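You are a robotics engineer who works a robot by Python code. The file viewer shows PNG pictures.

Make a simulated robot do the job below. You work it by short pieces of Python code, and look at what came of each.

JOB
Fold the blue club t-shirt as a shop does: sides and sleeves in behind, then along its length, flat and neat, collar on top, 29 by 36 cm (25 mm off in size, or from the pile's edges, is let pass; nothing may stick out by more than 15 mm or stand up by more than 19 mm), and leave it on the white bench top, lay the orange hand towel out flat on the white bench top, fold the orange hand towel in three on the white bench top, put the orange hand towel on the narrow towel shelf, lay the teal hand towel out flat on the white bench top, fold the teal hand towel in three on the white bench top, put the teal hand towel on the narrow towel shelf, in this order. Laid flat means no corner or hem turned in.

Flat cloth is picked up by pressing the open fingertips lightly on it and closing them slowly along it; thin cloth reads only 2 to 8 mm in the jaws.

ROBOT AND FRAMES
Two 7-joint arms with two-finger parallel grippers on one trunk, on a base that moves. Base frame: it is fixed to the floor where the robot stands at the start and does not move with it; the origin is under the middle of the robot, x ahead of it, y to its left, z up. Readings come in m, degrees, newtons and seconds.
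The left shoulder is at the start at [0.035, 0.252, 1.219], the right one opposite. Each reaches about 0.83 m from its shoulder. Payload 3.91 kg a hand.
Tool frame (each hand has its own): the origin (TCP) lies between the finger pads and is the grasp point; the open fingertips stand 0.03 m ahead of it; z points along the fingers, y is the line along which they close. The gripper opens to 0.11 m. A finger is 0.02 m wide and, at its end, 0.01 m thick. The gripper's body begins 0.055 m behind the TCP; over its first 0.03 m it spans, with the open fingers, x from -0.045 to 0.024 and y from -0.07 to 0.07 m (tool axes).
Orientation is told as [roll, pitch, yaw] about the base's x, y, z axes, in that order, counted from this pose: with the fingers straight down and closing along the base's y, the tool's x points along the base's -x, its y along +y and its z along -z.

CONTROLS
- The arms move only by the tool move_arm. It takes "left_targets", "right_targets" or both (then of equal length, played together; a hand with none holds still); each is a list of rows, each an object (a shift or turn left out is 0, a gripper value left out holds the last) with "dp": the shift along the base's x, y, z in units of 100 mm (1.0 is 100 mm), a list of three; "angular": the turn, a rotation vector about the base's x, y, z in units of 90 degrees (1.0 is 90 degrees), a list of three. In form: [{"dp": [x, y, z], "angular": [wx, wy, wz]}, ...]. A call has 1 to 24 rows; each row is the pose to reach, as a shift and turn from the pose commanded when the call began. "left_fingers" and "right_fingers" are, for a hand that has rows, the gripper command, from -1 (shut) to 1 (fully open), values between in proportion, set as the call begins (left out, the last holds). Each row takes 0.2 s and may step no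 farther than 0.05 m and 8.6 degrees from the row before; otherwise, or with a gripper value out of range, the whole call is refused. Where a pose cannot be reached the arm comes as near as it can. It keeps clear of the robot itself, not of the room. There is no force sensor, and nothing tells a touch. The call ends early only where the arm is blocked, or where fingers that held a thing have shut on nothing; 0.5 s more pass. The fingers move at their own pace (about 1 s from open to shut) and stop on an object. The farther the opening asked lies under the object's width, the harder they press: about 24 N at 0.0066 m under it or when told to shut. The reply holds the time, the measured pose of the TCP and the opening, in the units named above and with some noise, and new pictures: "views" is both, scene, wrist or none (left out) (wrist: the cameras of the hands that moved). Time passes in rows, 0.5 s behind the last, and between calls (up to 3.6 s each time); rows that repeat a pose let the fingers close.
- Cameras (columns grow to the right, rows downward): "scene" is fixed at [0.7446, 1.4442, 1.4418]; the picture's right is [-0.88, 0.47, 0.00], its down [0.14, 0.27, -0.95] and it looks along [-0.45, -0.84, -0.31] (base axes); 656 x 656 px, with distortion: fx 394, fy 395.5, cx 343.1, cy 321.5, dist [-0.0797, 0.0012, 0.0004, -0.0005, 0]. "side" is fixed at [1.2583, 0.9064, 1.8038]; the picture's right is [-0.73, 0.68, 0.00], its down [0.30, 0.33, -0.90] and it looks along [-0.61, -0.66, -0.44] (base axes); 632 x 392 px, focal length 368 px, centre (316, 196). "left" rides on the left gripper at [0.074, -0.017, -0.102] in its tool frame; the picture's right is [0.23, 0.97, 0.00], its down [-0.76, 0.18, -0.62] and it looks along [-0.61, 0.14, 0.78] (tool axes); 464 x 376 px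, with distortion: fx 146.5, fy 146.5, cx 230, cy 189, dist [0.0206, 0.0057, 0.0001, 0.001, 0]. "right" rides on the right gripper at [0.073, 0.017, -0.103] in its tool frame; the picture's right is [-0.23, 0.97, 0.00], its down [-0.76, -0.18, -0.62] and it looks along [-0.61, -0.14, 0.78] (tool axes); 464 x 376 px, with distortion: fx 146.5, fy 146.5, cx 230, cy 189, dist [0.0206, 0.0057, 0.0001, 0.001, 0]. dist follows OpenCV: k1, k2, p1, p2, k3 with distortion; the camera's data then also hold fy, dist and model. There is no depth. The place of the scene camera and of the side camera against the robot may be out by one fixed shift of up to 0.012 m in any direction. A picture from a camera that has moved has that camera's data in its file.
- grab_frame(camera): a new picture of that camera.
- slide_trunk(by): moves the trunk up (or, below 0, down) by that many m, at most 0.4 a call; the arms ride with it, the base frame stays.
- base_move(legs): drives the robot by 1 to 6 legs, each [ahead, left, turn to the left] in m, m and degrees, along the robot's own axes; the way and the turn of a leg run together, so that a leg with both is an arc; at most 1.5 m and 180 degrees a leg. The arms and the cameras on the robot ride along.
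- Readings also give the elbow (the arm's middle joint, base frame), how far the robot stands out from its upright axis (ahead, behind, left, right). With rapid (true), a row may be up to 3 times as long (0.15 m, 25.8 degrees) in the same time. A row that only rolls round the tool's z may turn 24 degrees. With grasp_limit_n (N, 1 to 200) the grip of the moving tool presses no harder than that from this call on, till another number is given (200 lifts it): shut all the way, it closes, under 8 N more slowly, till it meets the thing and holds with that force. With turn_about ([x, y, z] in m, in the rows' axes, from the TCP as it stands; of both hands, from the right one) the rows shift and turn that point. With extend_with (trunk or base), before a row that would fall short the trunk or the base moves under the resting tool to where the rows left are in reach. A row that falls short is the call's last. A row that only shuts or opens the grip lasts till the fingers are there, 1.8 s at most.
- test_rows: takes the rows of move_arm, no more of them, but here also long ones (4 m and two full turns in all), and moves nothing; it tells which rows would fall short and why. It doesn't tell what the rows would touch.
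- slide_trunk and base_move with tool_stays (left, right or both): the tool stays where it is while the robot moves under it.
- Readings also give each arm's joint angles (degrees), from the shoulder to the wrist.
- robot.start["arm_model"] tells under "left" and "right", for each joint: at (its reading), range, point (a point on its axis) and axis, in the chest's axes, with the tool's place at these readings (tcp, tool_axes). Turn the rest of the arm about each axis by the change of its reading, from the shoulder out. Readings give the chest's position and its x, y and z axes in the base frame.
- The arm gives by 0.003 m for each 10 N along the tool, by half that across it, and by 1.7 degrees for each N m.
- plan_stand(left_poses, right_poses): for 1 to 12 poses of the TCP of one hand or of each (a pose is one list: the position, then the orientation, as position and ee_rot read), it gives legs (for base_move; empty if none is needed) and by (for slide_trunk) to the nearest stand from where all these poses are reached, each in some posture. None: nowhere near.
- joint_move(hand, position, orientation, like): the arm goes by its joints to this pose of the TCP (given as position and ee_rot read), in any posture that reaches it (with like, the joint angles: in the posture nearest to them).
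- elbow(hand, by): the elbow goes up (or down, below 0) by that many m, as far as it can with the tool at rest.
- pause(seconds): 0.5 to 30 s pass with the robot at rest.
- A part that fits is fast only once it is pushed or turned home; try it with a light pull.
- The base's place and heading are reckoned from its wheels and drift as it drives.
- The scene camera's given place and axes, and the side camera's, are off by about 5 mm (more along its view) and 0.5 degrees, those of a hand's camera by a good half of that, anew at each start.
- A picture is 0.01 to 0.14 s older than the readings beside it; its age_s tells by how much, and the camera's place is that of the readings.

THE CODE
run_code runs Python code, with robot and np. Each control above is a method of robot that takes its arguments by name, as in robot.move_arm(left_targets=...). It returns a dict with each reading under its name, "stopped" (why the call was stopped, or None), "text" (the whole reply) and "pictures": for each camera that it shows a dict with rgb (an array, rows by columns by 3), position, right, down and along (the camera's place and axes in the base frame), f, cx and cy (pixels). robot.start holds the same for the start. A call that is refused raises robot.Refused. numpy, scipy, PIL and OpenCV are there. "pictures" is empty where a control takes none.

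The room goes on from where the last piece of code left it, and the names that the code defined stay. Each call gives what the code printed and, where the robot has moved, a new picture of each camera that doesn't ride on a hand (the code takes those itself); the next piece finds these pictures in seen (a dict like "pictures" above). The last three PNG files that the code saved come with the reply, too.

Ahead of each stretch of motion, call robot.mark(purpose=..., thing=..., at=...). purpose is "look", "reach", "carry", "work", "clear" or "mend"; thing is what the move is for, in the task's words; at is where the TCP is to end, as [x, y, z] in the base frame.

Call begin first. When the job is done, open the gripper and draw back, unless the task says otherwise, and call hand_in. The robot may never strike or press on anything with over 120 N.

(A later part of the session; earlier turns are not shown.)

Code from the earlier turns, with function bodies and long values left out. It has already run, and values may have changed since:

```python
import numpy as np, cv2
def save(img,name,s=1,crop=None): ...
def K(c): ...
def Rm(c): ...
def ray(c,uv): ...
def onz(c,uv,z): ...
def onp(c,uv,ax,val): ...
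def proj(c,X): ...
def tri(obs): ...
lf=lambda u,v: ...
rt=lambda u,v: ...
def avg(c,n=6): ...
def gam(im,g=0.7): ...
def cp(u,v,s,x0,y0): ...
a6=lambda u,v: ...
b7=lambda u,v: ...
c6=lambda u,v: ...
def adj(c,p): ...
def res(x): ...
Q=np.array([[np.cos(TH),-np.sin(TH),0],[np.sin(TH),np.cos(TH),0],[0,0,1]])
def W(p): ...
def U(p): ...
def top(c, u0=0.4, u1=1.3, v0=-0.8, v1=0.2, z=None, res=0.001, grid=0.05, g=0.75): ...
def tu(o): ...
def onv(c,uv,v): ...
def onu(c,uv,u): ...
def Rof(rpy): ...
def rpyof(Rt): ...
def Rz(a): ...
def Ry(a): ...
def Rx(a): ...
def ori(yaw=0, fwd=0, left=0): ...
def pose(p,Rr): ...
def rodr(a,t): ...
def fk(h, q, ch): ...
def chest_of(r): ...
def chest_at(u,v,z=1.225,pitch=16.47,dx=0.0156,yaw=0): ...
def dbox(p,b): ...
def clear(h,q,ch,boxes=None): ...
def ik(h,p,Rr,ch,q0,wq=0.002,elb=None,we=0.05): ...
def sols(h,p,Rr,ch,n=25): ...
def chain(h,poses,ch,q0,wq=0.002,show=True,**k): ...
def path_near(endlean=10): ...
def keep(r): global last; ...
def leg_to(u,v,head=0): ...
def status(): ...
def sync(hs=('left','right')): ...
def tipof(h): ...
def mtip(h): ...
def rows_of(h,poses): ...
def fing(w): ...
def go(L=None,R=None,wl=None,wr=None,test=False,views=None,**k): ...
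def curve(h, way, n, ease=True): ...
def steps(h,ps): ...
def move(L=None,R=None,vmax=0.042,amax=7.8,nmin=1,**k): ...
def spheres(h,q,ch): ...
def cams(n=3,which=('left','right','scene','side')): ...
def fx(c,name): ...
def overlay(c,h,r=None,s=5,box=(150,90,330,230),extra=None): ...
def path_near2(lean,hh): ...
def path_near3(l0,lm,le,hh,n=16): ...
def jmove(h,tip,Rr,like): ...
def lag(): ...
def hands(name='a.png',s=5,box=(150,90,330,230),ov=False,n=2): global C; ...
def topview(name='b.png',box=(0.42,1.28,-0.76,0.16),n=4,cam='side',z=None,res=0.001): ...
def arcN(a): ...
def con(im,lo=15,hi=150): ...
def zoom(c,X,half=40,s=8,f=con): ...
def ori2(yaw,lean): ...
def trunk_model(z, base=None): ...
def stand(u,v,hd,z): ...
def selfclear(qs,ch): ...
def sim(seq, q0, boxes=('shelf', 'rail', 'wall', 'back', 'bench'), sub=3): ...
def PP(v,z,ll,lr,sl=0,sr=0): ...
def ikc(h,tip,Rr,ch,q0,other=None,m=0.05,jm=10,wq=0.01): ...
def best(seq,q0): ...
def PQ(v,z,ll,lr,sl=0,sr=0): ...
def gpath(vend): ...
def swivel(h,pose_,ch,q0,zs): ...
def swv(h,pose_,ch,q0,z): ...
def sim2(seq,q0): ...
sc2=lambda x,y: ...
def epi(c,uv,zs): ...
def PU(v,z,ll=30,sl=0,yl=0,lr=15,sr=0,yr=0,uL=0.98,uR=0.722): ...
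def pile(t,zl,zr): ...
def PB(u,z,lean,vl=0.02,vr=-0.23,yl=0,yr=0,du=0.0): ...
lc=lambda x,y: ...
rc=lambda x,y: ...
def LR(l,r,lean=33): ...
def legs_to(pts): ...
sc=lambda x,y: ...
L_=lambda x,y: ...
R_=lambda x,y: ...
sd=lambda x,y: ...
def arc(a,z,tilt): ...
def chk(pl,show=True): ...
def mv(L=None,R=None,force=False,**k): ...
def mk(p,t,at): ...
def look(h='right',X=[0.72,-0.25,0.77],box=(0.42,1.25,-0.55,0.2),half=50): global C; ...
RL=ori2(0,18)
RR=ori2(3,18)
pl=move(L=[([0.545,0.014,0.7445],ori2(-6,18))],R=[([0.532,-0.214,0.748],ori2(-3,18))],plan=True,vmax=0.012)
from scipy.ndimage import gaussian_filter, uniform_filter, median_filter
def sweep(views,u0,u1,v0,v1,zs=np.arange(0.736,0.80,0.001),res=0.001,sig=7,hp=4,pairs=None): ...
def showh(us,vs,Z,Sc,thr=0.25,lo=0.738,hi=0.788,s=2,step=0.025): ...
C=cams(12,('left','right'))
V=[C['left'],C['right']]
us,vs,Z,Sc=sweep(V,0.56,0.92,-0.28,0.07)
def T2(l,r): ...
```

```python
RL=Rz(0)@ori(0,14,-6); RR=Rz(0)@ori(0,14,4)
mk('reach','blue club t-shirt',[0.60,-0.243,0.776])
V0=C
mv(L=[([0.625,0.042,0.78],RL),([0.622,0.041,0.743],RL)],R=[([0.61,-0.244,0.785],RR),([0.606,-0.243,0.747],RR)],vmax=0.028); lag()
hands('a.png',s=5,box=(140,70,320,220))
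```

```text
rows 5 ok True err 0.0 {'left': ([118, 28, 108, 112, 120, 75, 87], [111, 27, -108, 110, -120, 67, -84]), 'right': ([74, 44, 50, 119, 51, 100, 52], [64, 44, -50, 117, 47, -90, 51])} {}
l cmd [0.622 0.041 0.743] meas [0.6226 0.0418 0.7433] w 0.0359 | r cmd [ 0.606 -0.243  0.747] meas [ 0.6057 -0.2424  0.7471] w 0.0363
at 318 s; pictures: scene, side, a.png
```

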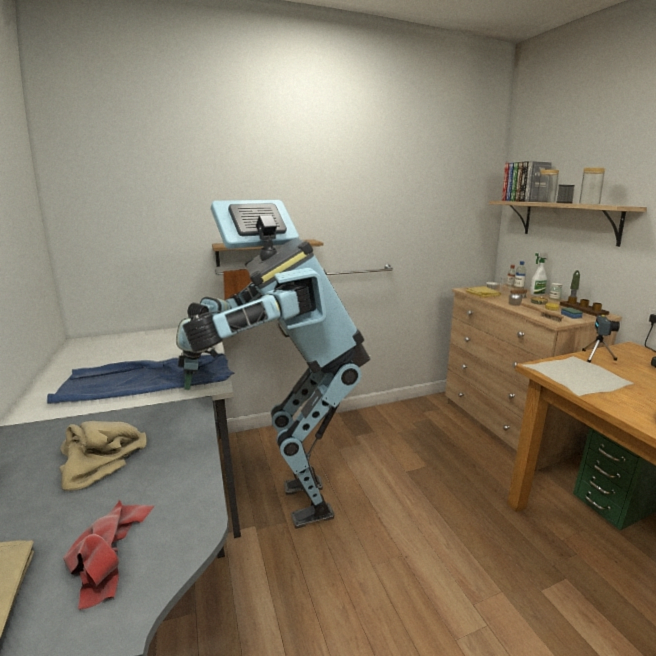

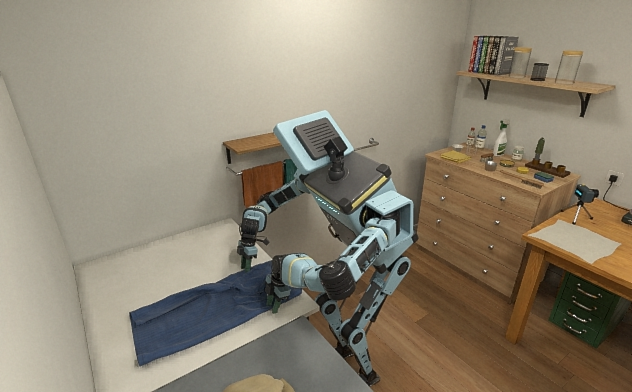

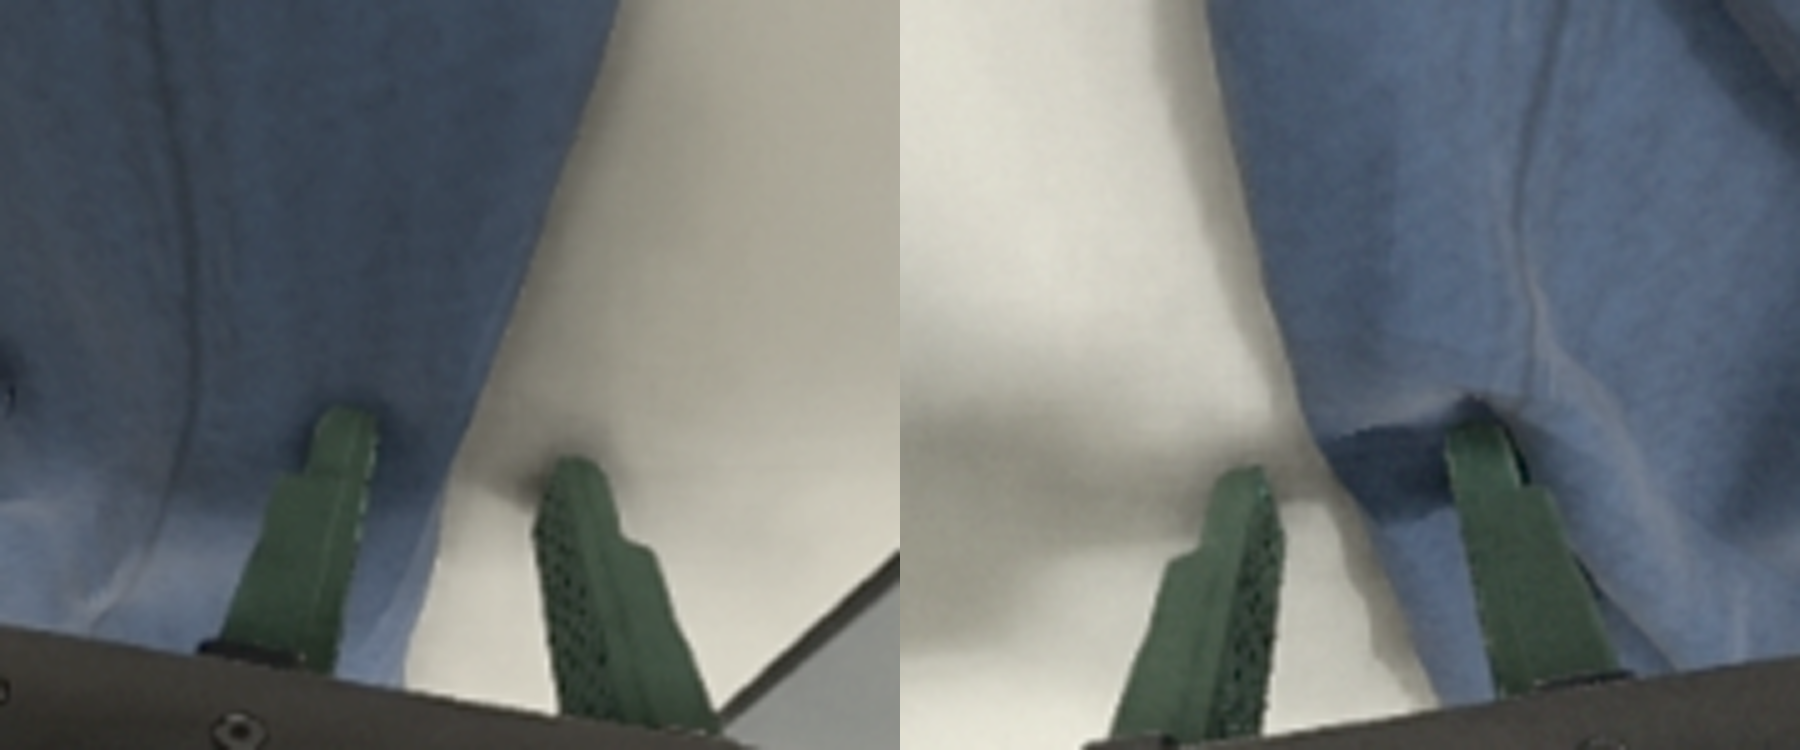

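```python
go(L=[([0.622,0.0345,0.7415],RL)]*2,R=[([0.606,-0.2375,0.7455],RR)]*2,wl=0.024,wr=0.025)
go(L=[([0.622,0.029,0.7415],RL)]*2,R=[([0.606,-0.2325,0.7455],RR)]*2,wl=0.013,wr=0.014)
go(L=[([0.622,0.0255,0.742],RL)]*2,R=[([0.606,-0.229,0.746],RR)]*2,wl=0,wr=0); lag()
hands('a.png',s=5,box=(140,70,320,220))
```

```text
l cmd [0.622  0.0255 0.742 ] meas [0.6222 0.0258 0.744 ] w 0.0037 | r cmd [ 0.606 -0.229  0.746] meas [ 0.6053 -0.2278  0.7474] w 0.0022
at 322 s; pictures: scene, side, a.png
```

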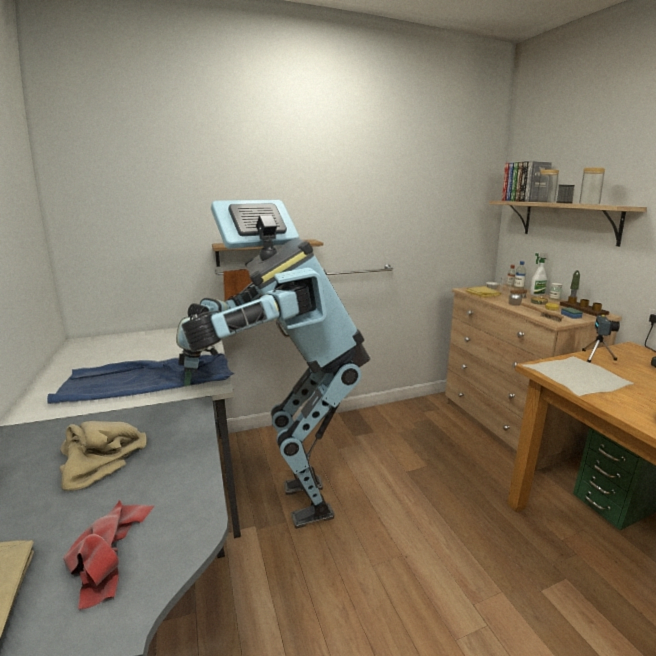

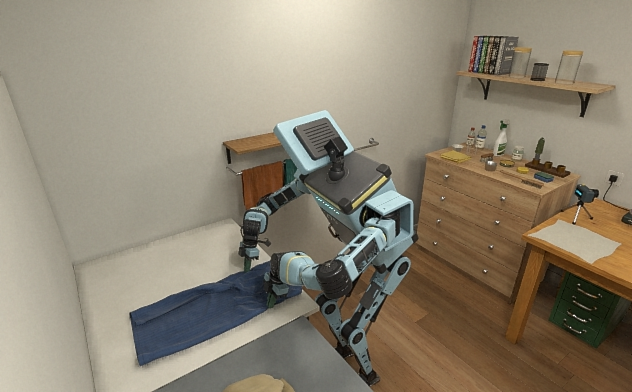

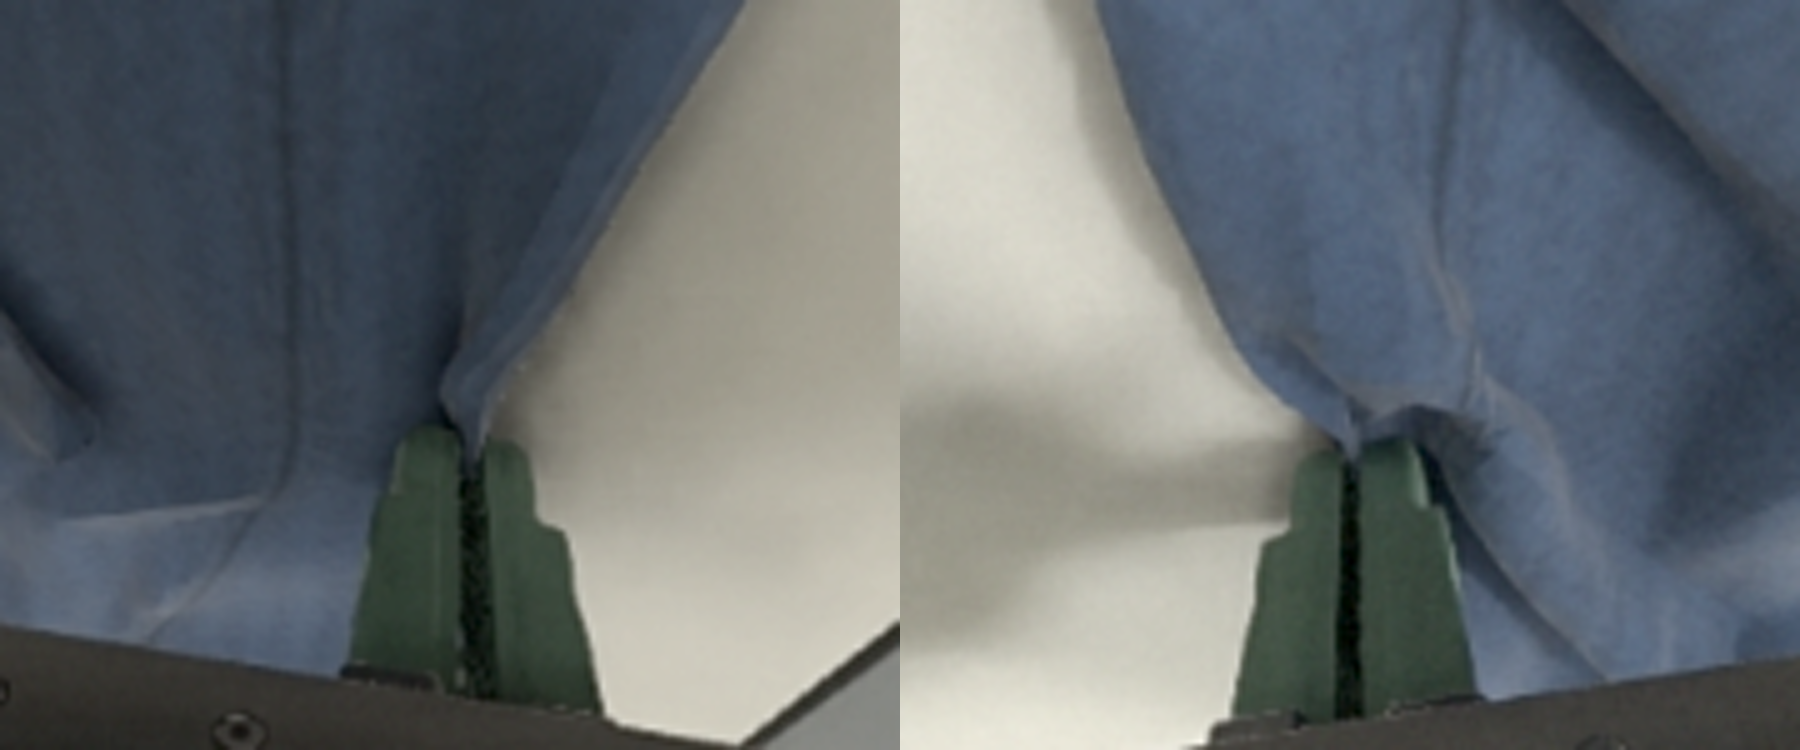

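```python
YF=-4.0
def HF(u,z,lean,sep=0.256,v0=None,yaw=YF,inl=3):
    v=(-0.117+(1.108-u)*np.tan(np.radians(-YF))) if v0 is None else v0
    n=Rz(yaw)@np.array([0,1,0.]); c=np.array([u,v,z])
    return (c+n*sep/2,Rz(yaw)@ori(0,lean,-inl)),(c-n*sep/2+[0,0,0.003],Rz(yaw)@ori(0,lean,inl))
wps=[HF(0.598,0.772,16,v0=-0.093),HF(0.585,0.805,20,v0=-0.083),HF(0.645,0.868,26),HF(0.742,0.905,28)]
mk('work','blue club t-shirt',[0.73,-0.22,0.93])
mv(L=[w[0] for w in wps],R=[w[1] for w in wps],vmax=0.028)
lag(); C=cams(6)
save(top(C['side'],0.42,1.25,-0.45,0.2),'a.png')
save(con(gam(np.hstack([C['left']['rgb'][:260],C['right']['rgb'][:260]]),0.7)),'b.png',2)
save(np.hstack([zoom(C['side'],[0.74,-0.1,0.82],50,9),zoom(C['scene'],[0.74,-0.1,0.82],50,9)]),'c.png')
```

```text
rows 13 ok True err 0.0 {'left': ([126, 29, 108, 123, 122, 77, 101], [126, 25, -101, 99, -112, 72, -101]), 'right': ([87, 43, 51, 132, 46, 104, 66], [87, 32, -47, 106, 45, -99, 51])} {}
l cmd [0.7509 0.0363 0.905 ] meas [0.7512 0.0362 0.9048] w 0.0033 | r cmd [ 0.7331 -0.2191  0.908 ] meas [ 0.7332 -0.2187  0.9082] w 0.0022
crop 177 235 9
crop 105 308 9
at 326 s; pictures: scene, side, a.png, b.png, c.png
```

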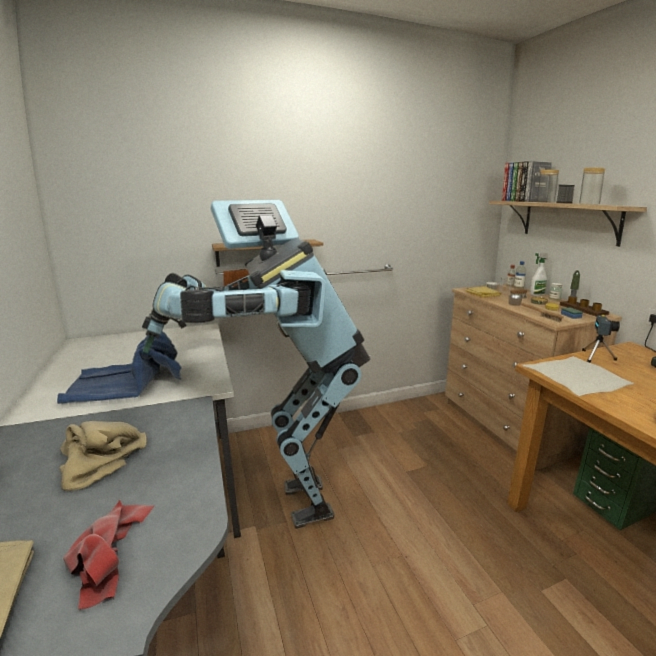

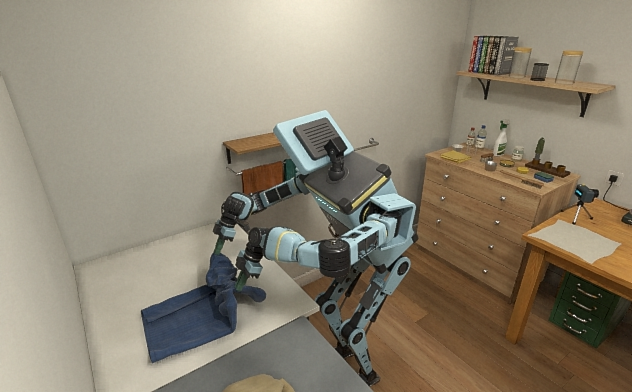

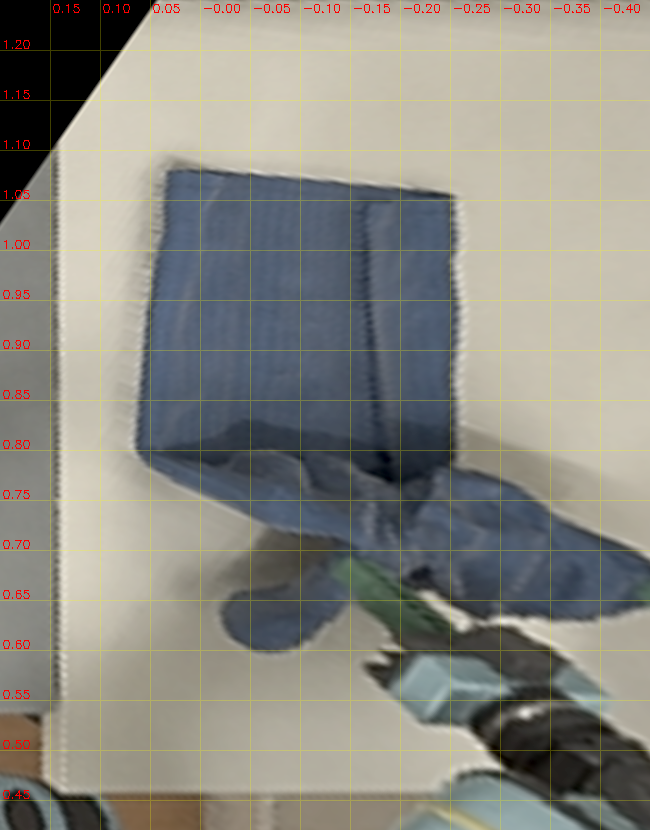

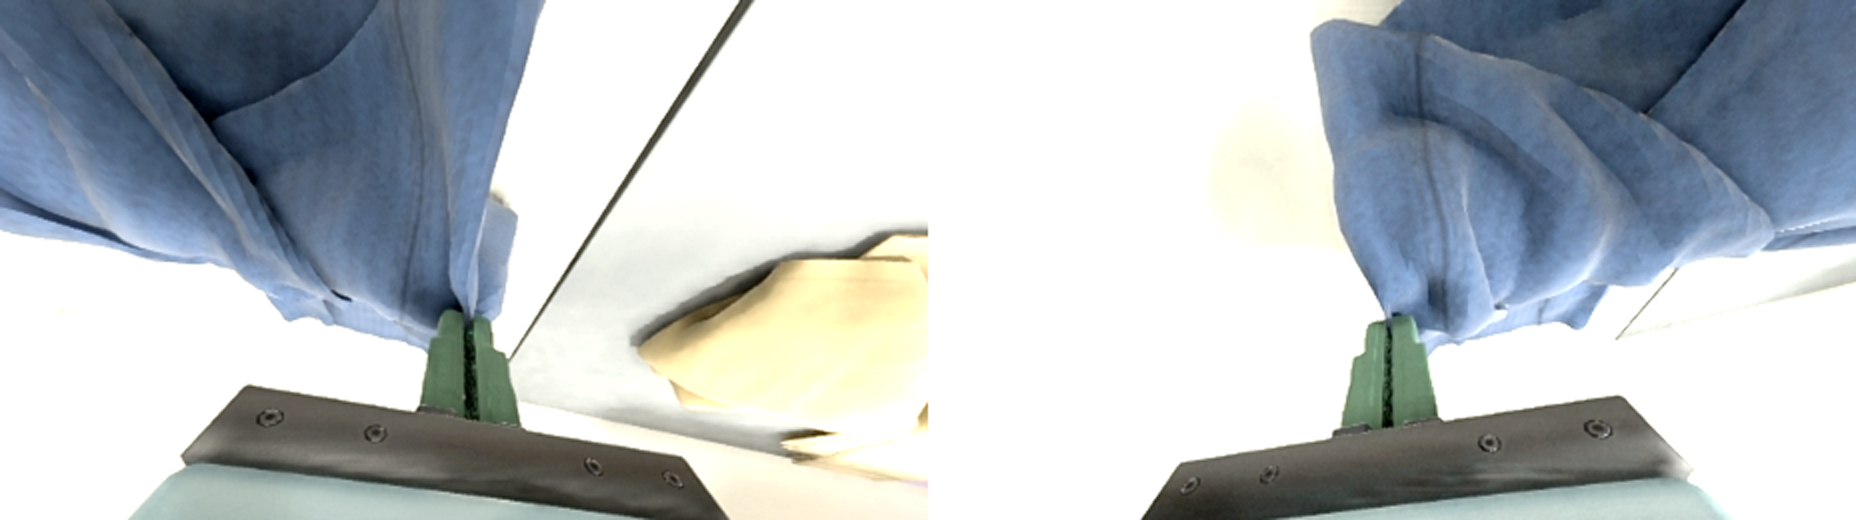

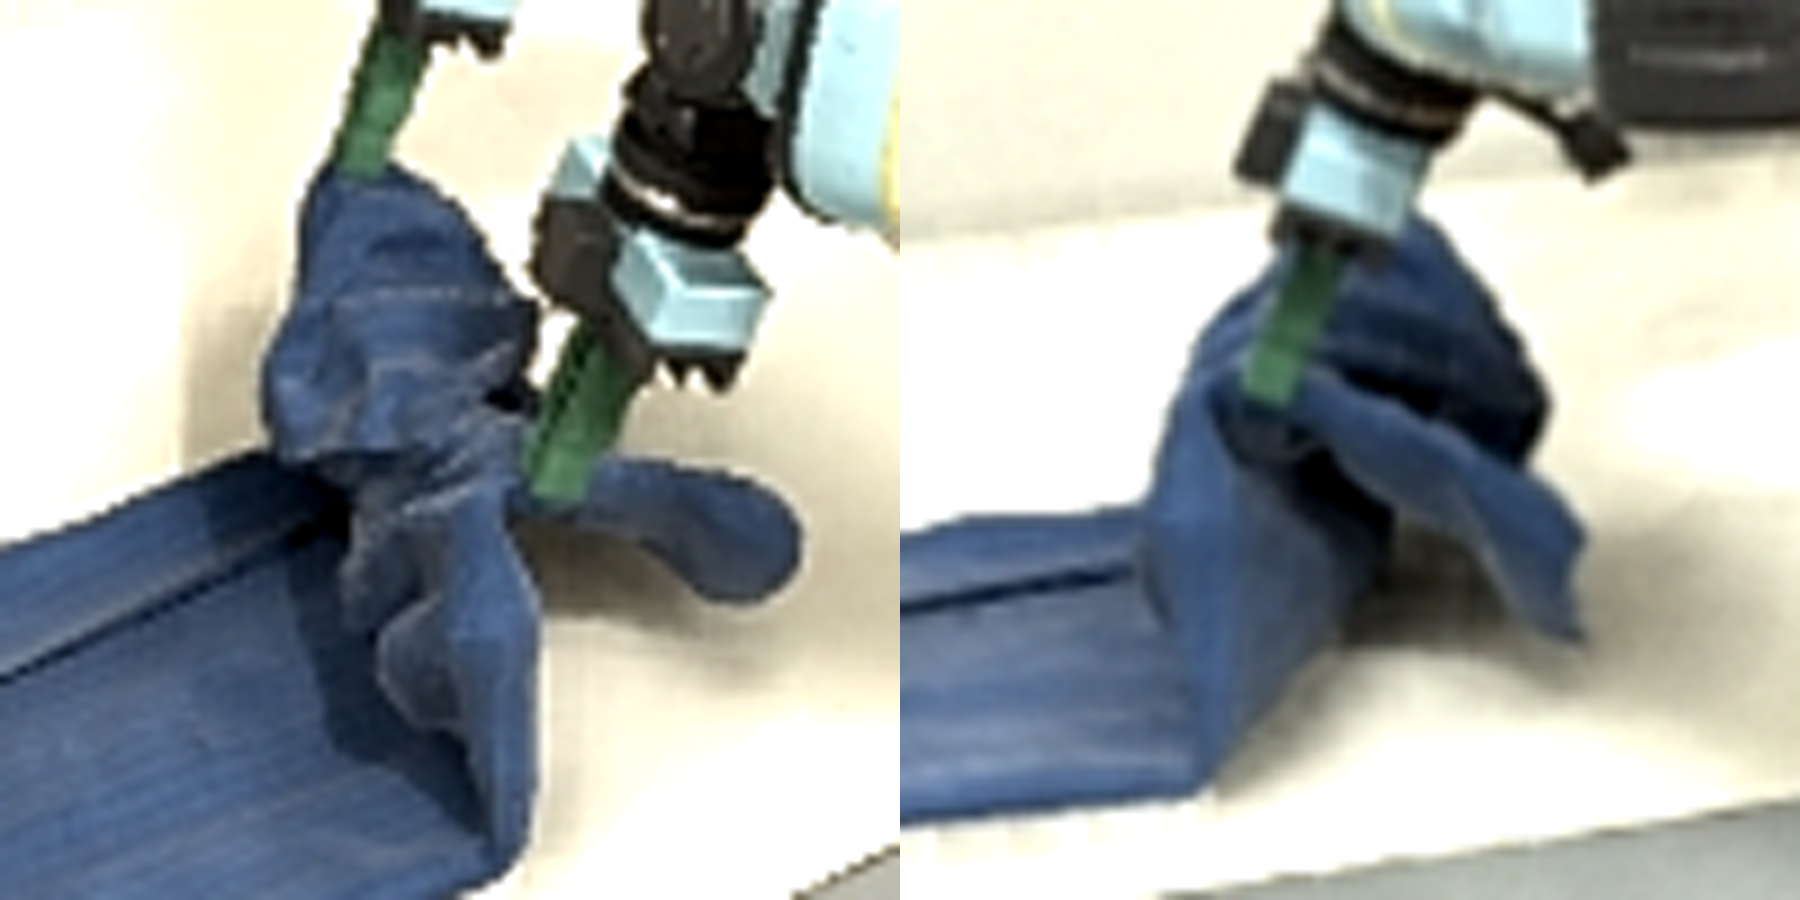

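```python
YF=-4.5
def HF(u,z,lean,sep=0.266,v0=None,yaw=None,inl=2):
    yaw=YF if yaw is None else yaw
    v=(-0.108+(1.068-u)*np.tan(np.radians(-YF))) if v0 is None else v0
    n=Rz(yaw)@np.array([0,1,0.]); c=np.array([u,v,z])
    return (c+n*sep/2,Rz(yaw)@ori(0,lean,-inl)),(c-n*sep/2+[0,0,0.003],Rz(yaw)@ori(0,lean,inl))
wps=[HF(0.728,0.875,22,sep=0.263,v0=-0.088),HF(0.738,0.845,14,v0=-0.086)]
mv(L=[w[0] for w in wps],R=[w[1] for w in wps],vmax=0.02)
def look2(X=[0.76,-0.1,0.80],half=50,box=(0.42,1.25,-0.45,0.2)):
    global C
    lag(); C=cams(6)
    save(top(C['side'],*box),'a.png')
    save(gam(np.hstack([C['left']['rgb'][:260],C['right']['rgb'][:260]]),0.6),'b.png',2)
    s=int(450/half); save(np.hstack([zoom(C['side'],X,half,s),zoom(C['scene'],X,half,s)]),'c.png')
look2()
```

```text
rows 4 ok True err 0.0 {'left': ([125, 25, 101, 99, 110, 73, 114], [120, 22, -100, 87, -101, 73, -114]), 'right': ([85, 32, 49, 106, 50, 102, 51], [85, 28, -49, 94, 50, -102, 47])} {}
l cmd [0.7484 0.0466 0.845 ] meas [0.7487 0.0468 0.8447] w 0.0033 | r cmd [ 0.7276 -0.2186  0.848 ] meas [ 0.7276 -0.2177  0.848 ] w 0.0022
crop 173 240 9
crop 100 313 9
at 327 s; pictures: scene, side, a.png, b.png, c.png
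```

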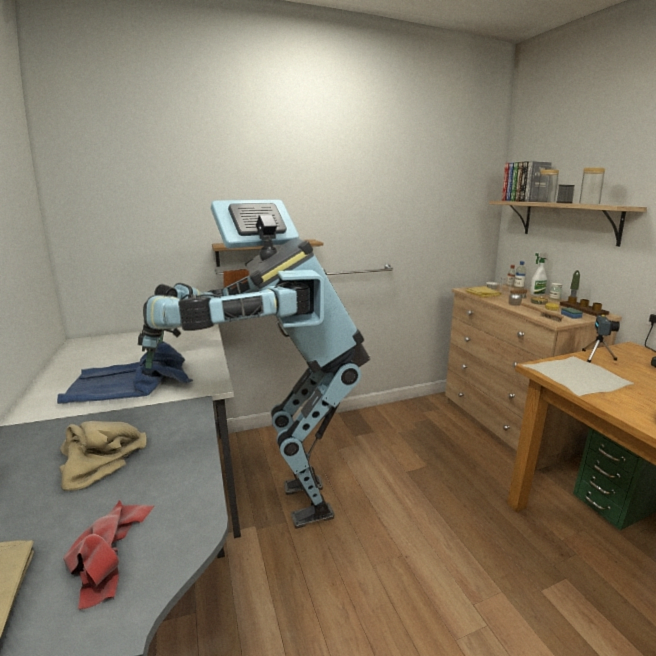

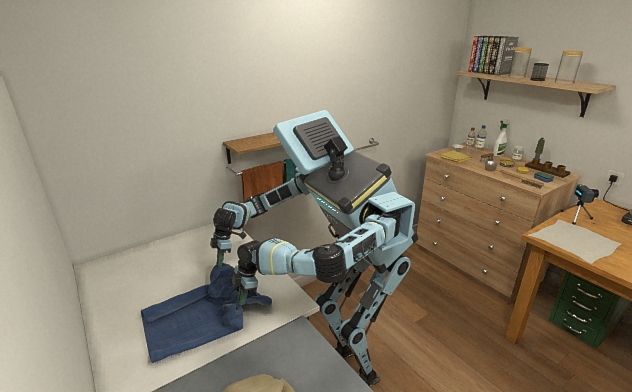

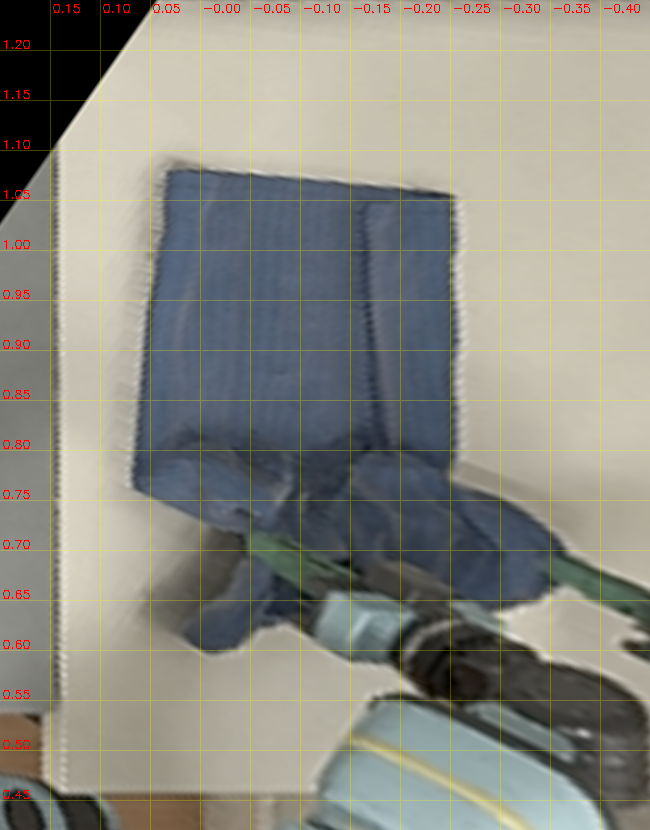

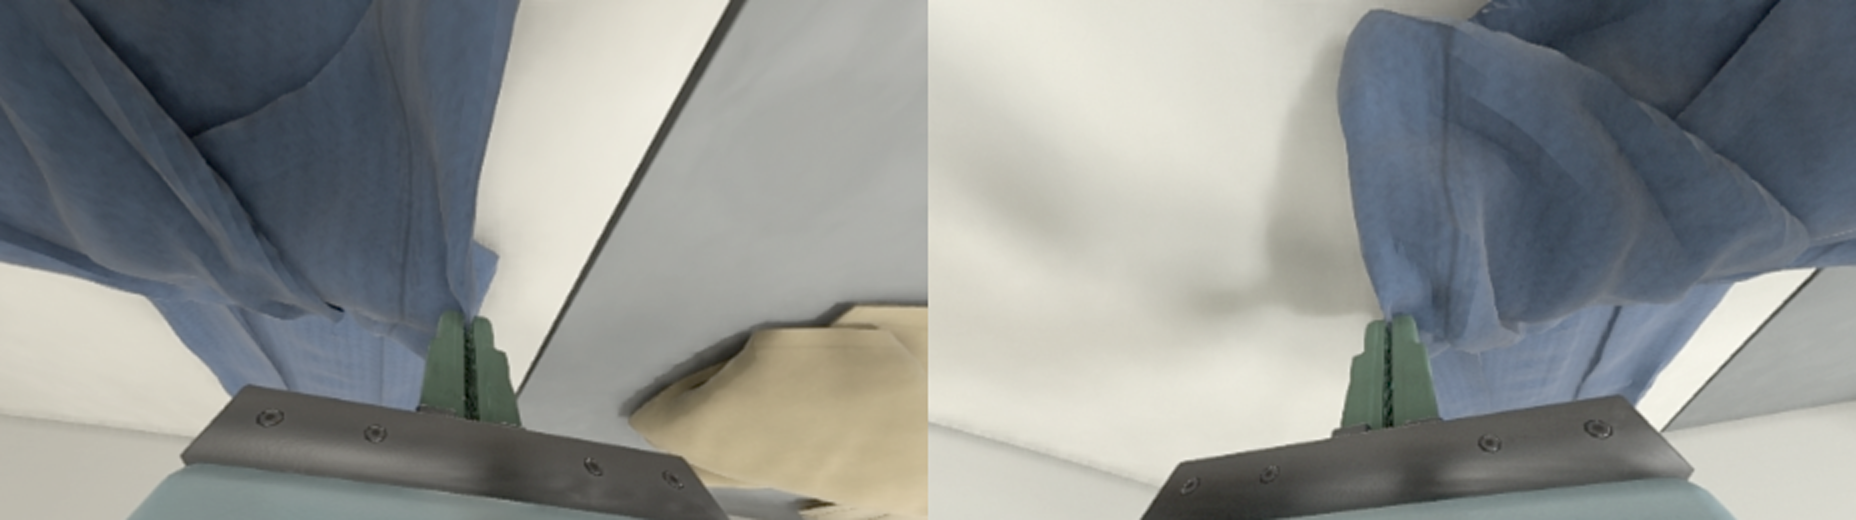

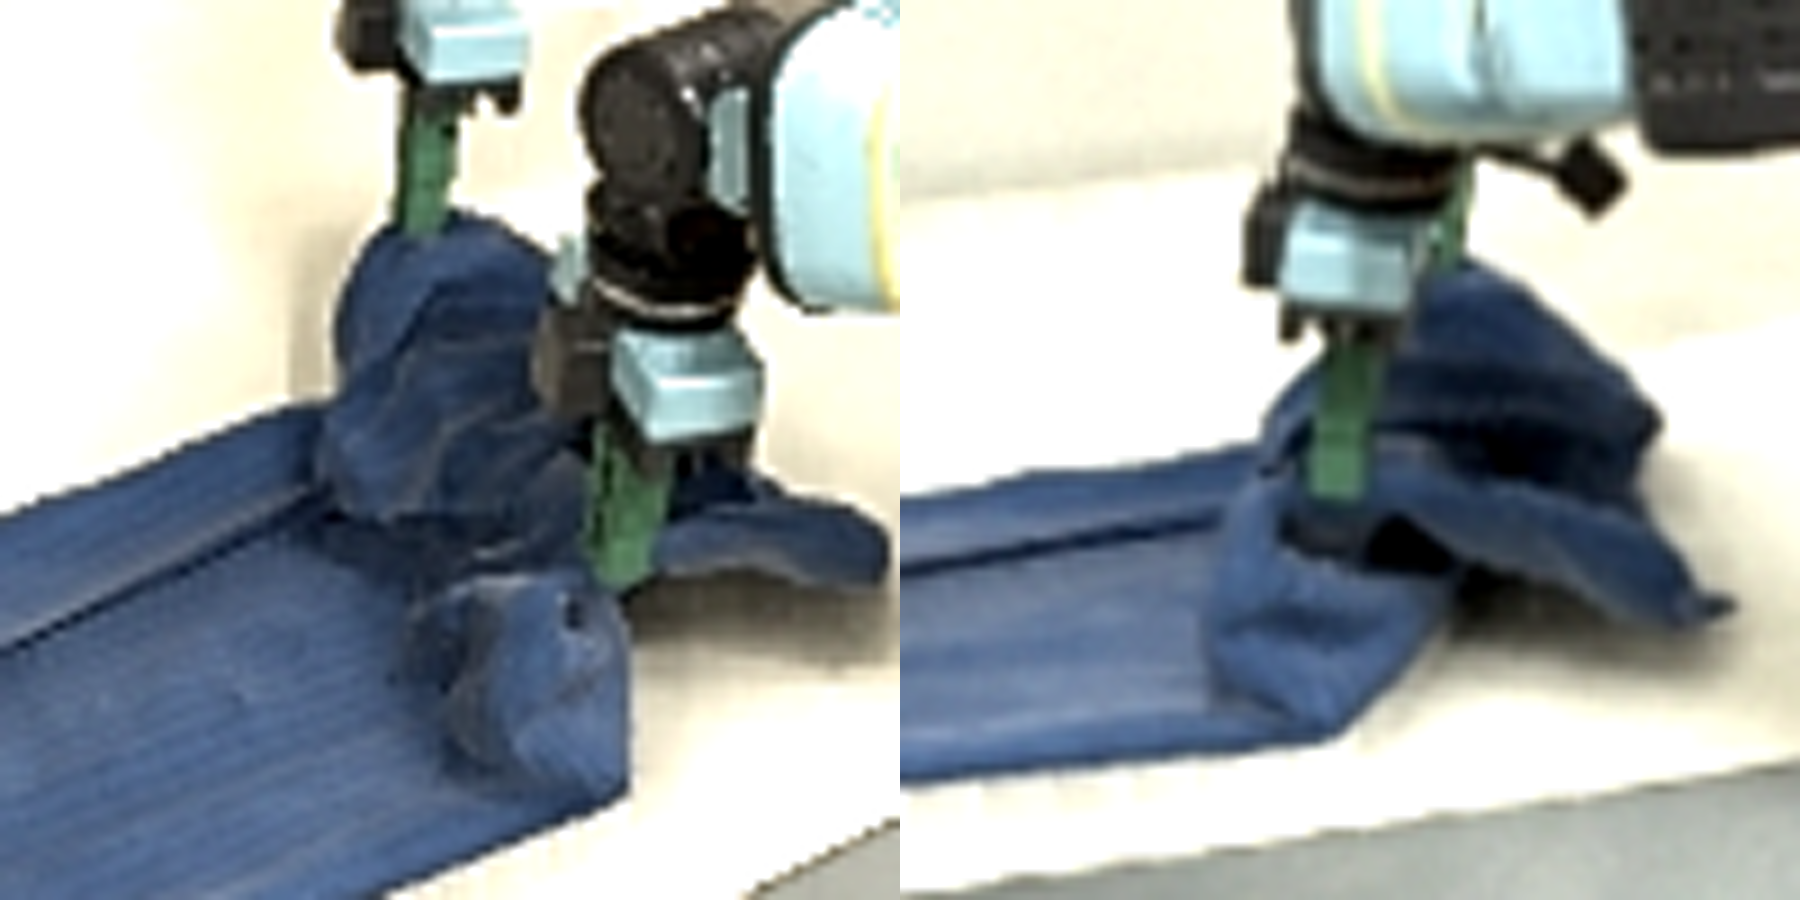

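```python
wps=[HF(0.785,0.862,16),HF(0.842,0.832,18),HF(0.872,0.792,18)]
mk('work','blue club t-shirt',[0.853,-0.225,0.82])
mv(L=[w[0] for w in wps],R=[w[1] for w in wps],vmax=0.025)
look2([0.82,-0.1,0.78])
```

```text
rows 9 ok True err 0.0 {'left': ([121, 22, 100, 84, 100, 72, 144], [111, 2, -98, 35, -97, 63, -144]), 'right': ([95, 27, 53, 91, 50, 101, 46], [95, 13, -53, 49, 45, -79, 28])} {}
l cmd [0.8824 0.04   0.792 ] meas [0.8822 0.0401 0.7916] w 0.0033 | r cmd [ 0.8616 -0.2252  0.795 ] meas [ 0.8611 -0.2247  0.7946] w 0.0022
crop 160 250 9
crop 85 319 9
at 330 s; pictures: scene, side, a.png, b.png, c.png
```

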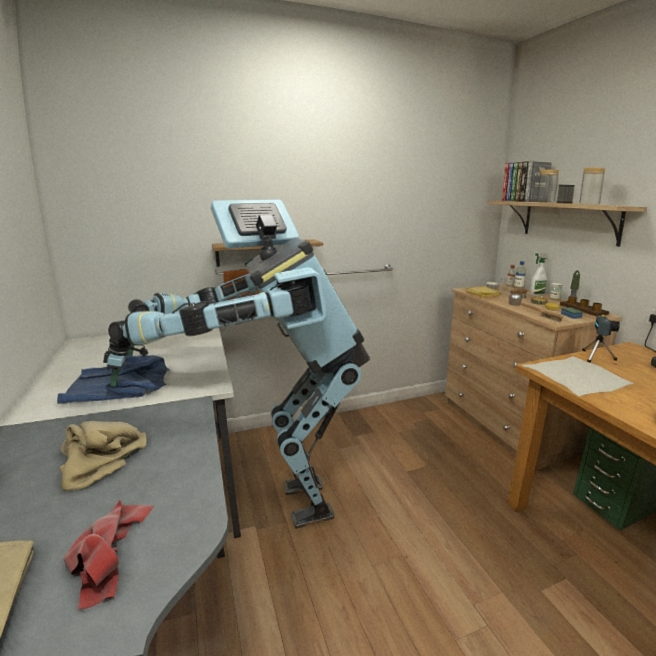

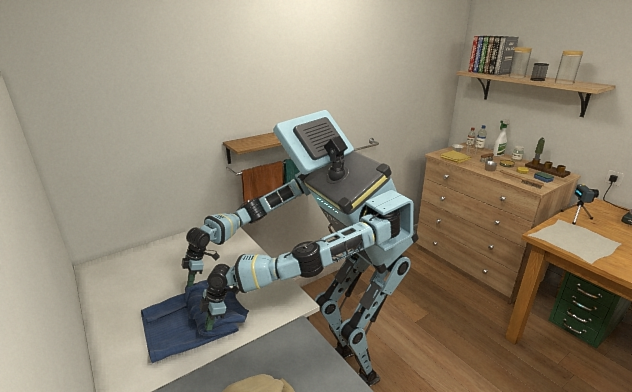

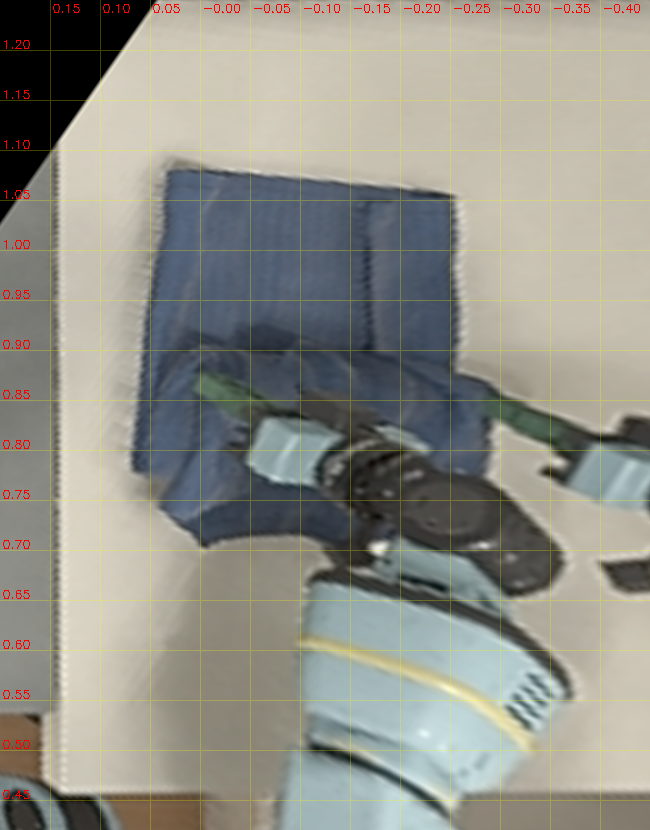

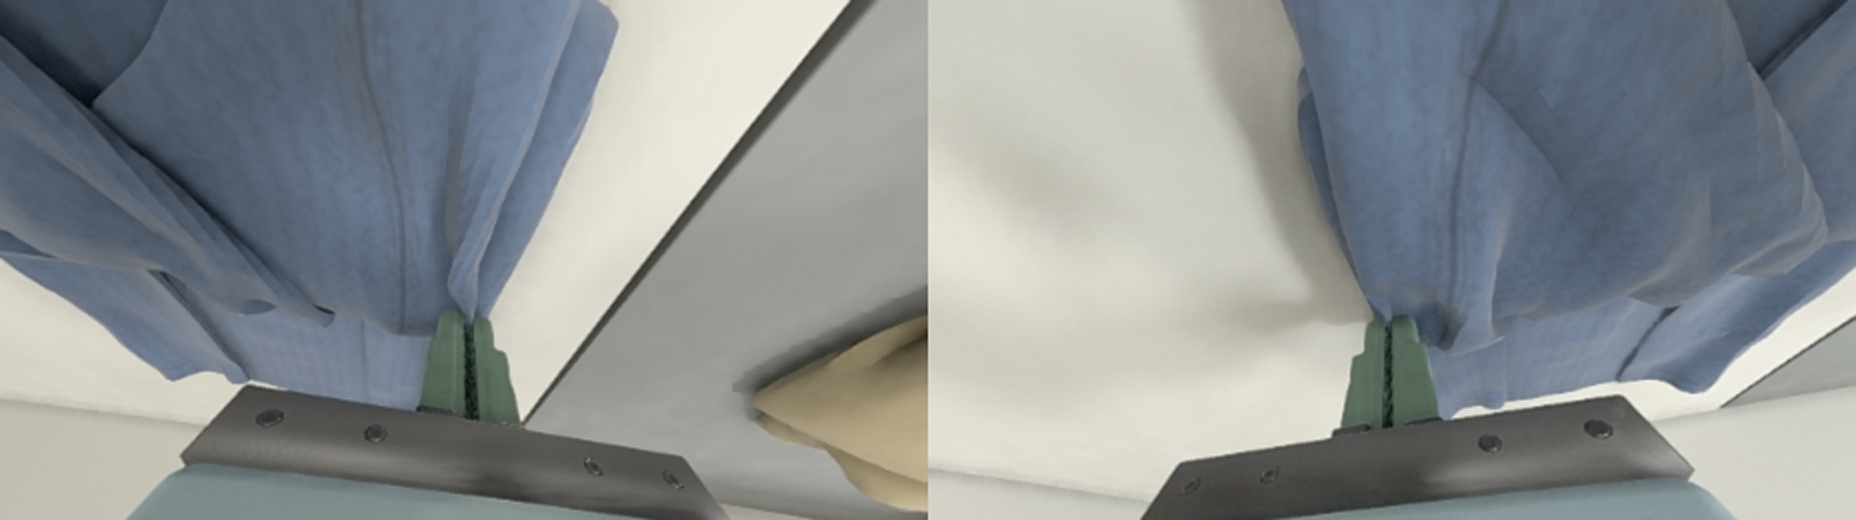

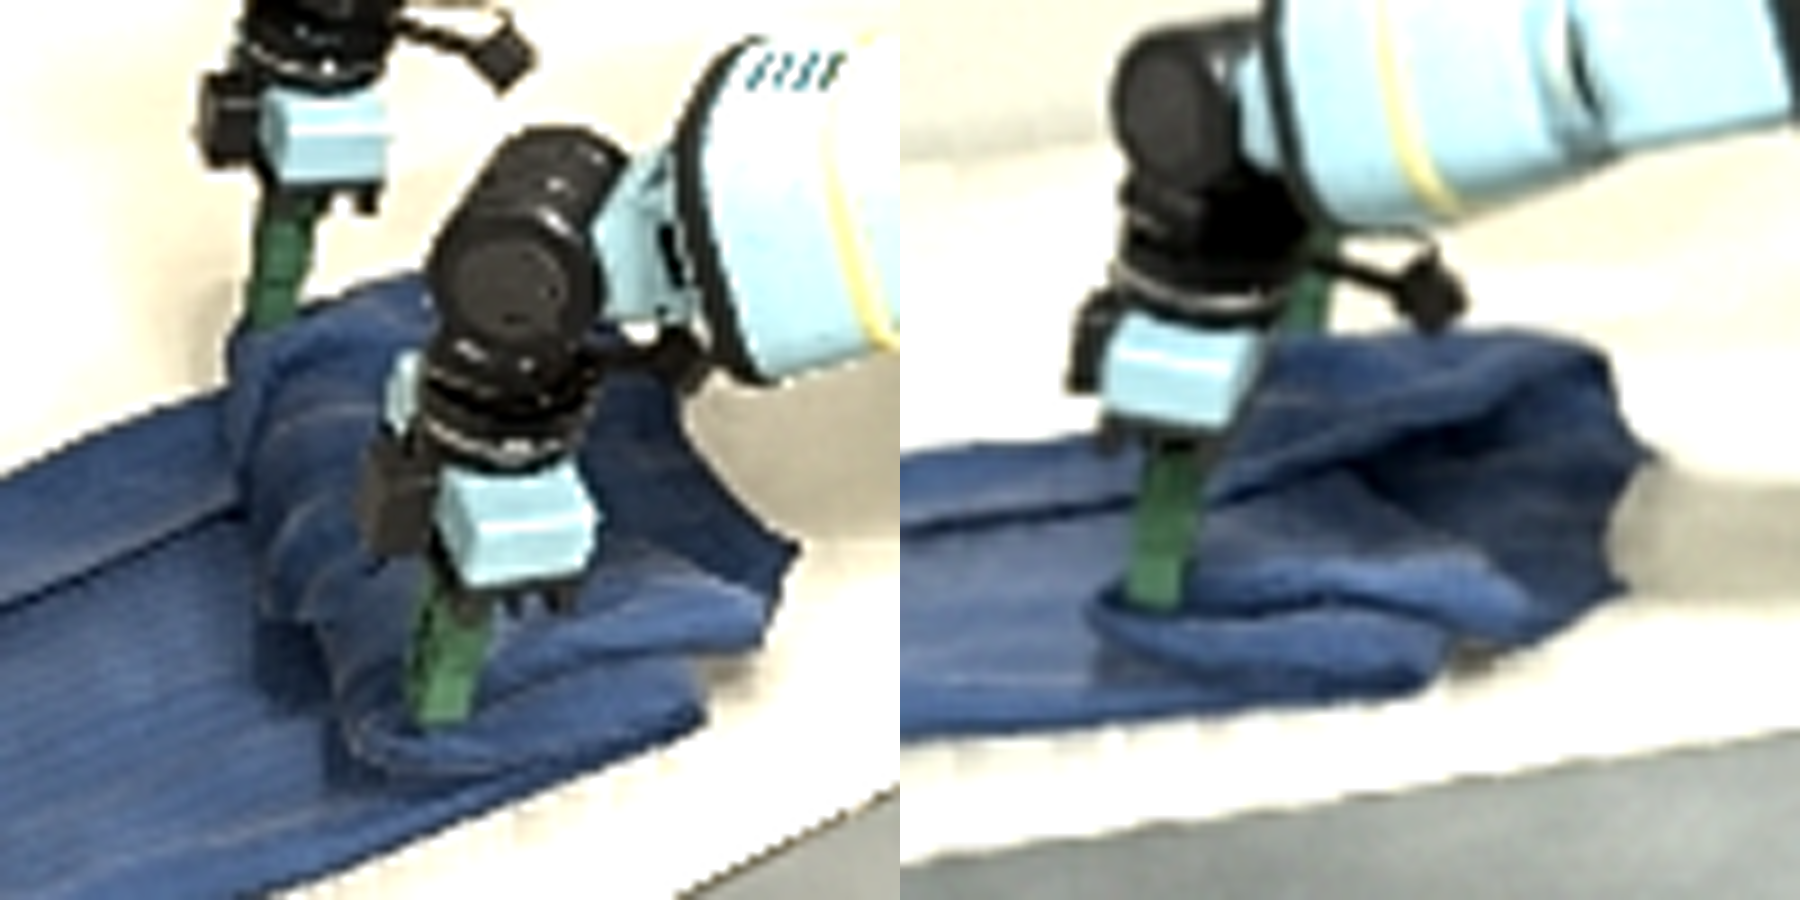

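```python
wps=[HF(0.862,0.770,18)]
mv(L=[w[0] for w in wps],R=[w[1] for w in wps],vmax=0.012)
look2([0.82,-0.1,0.78])
save(np.hstack([top(C['left'],0.70,1.12,-0.28,0.12,z=0.748,res=0.0005,g=0.55),top(C['right'],0.70,1.12,-0.32,0.08,z=0.748,res=0.0005,g=0.55)]),'a.png')
```

```text
rows 3 ok True err 0.0 {'left': ([111, 4, 99, 39, 99, 62, 143], [109, 4, -99, 39, -99, 61, -141]), 'right': ([94, 13, 52, 52, 44, 79, 29], [92, 13, -52, 52, 43, -78, 29])} {}
l cmd [0.8724 0.0408 0.77  ] meas [0.8723 0.0408 0.7698] w 0.0033 | r cmd [ 0.8516 -0.2244  0.773 ] meas [ 0.851  -0.2239  0.7735] w 0.0022
crop 160 250 9
crop 85 319 9
at 332 s; pictures: scene, side, b.png, c.png, a.png
```

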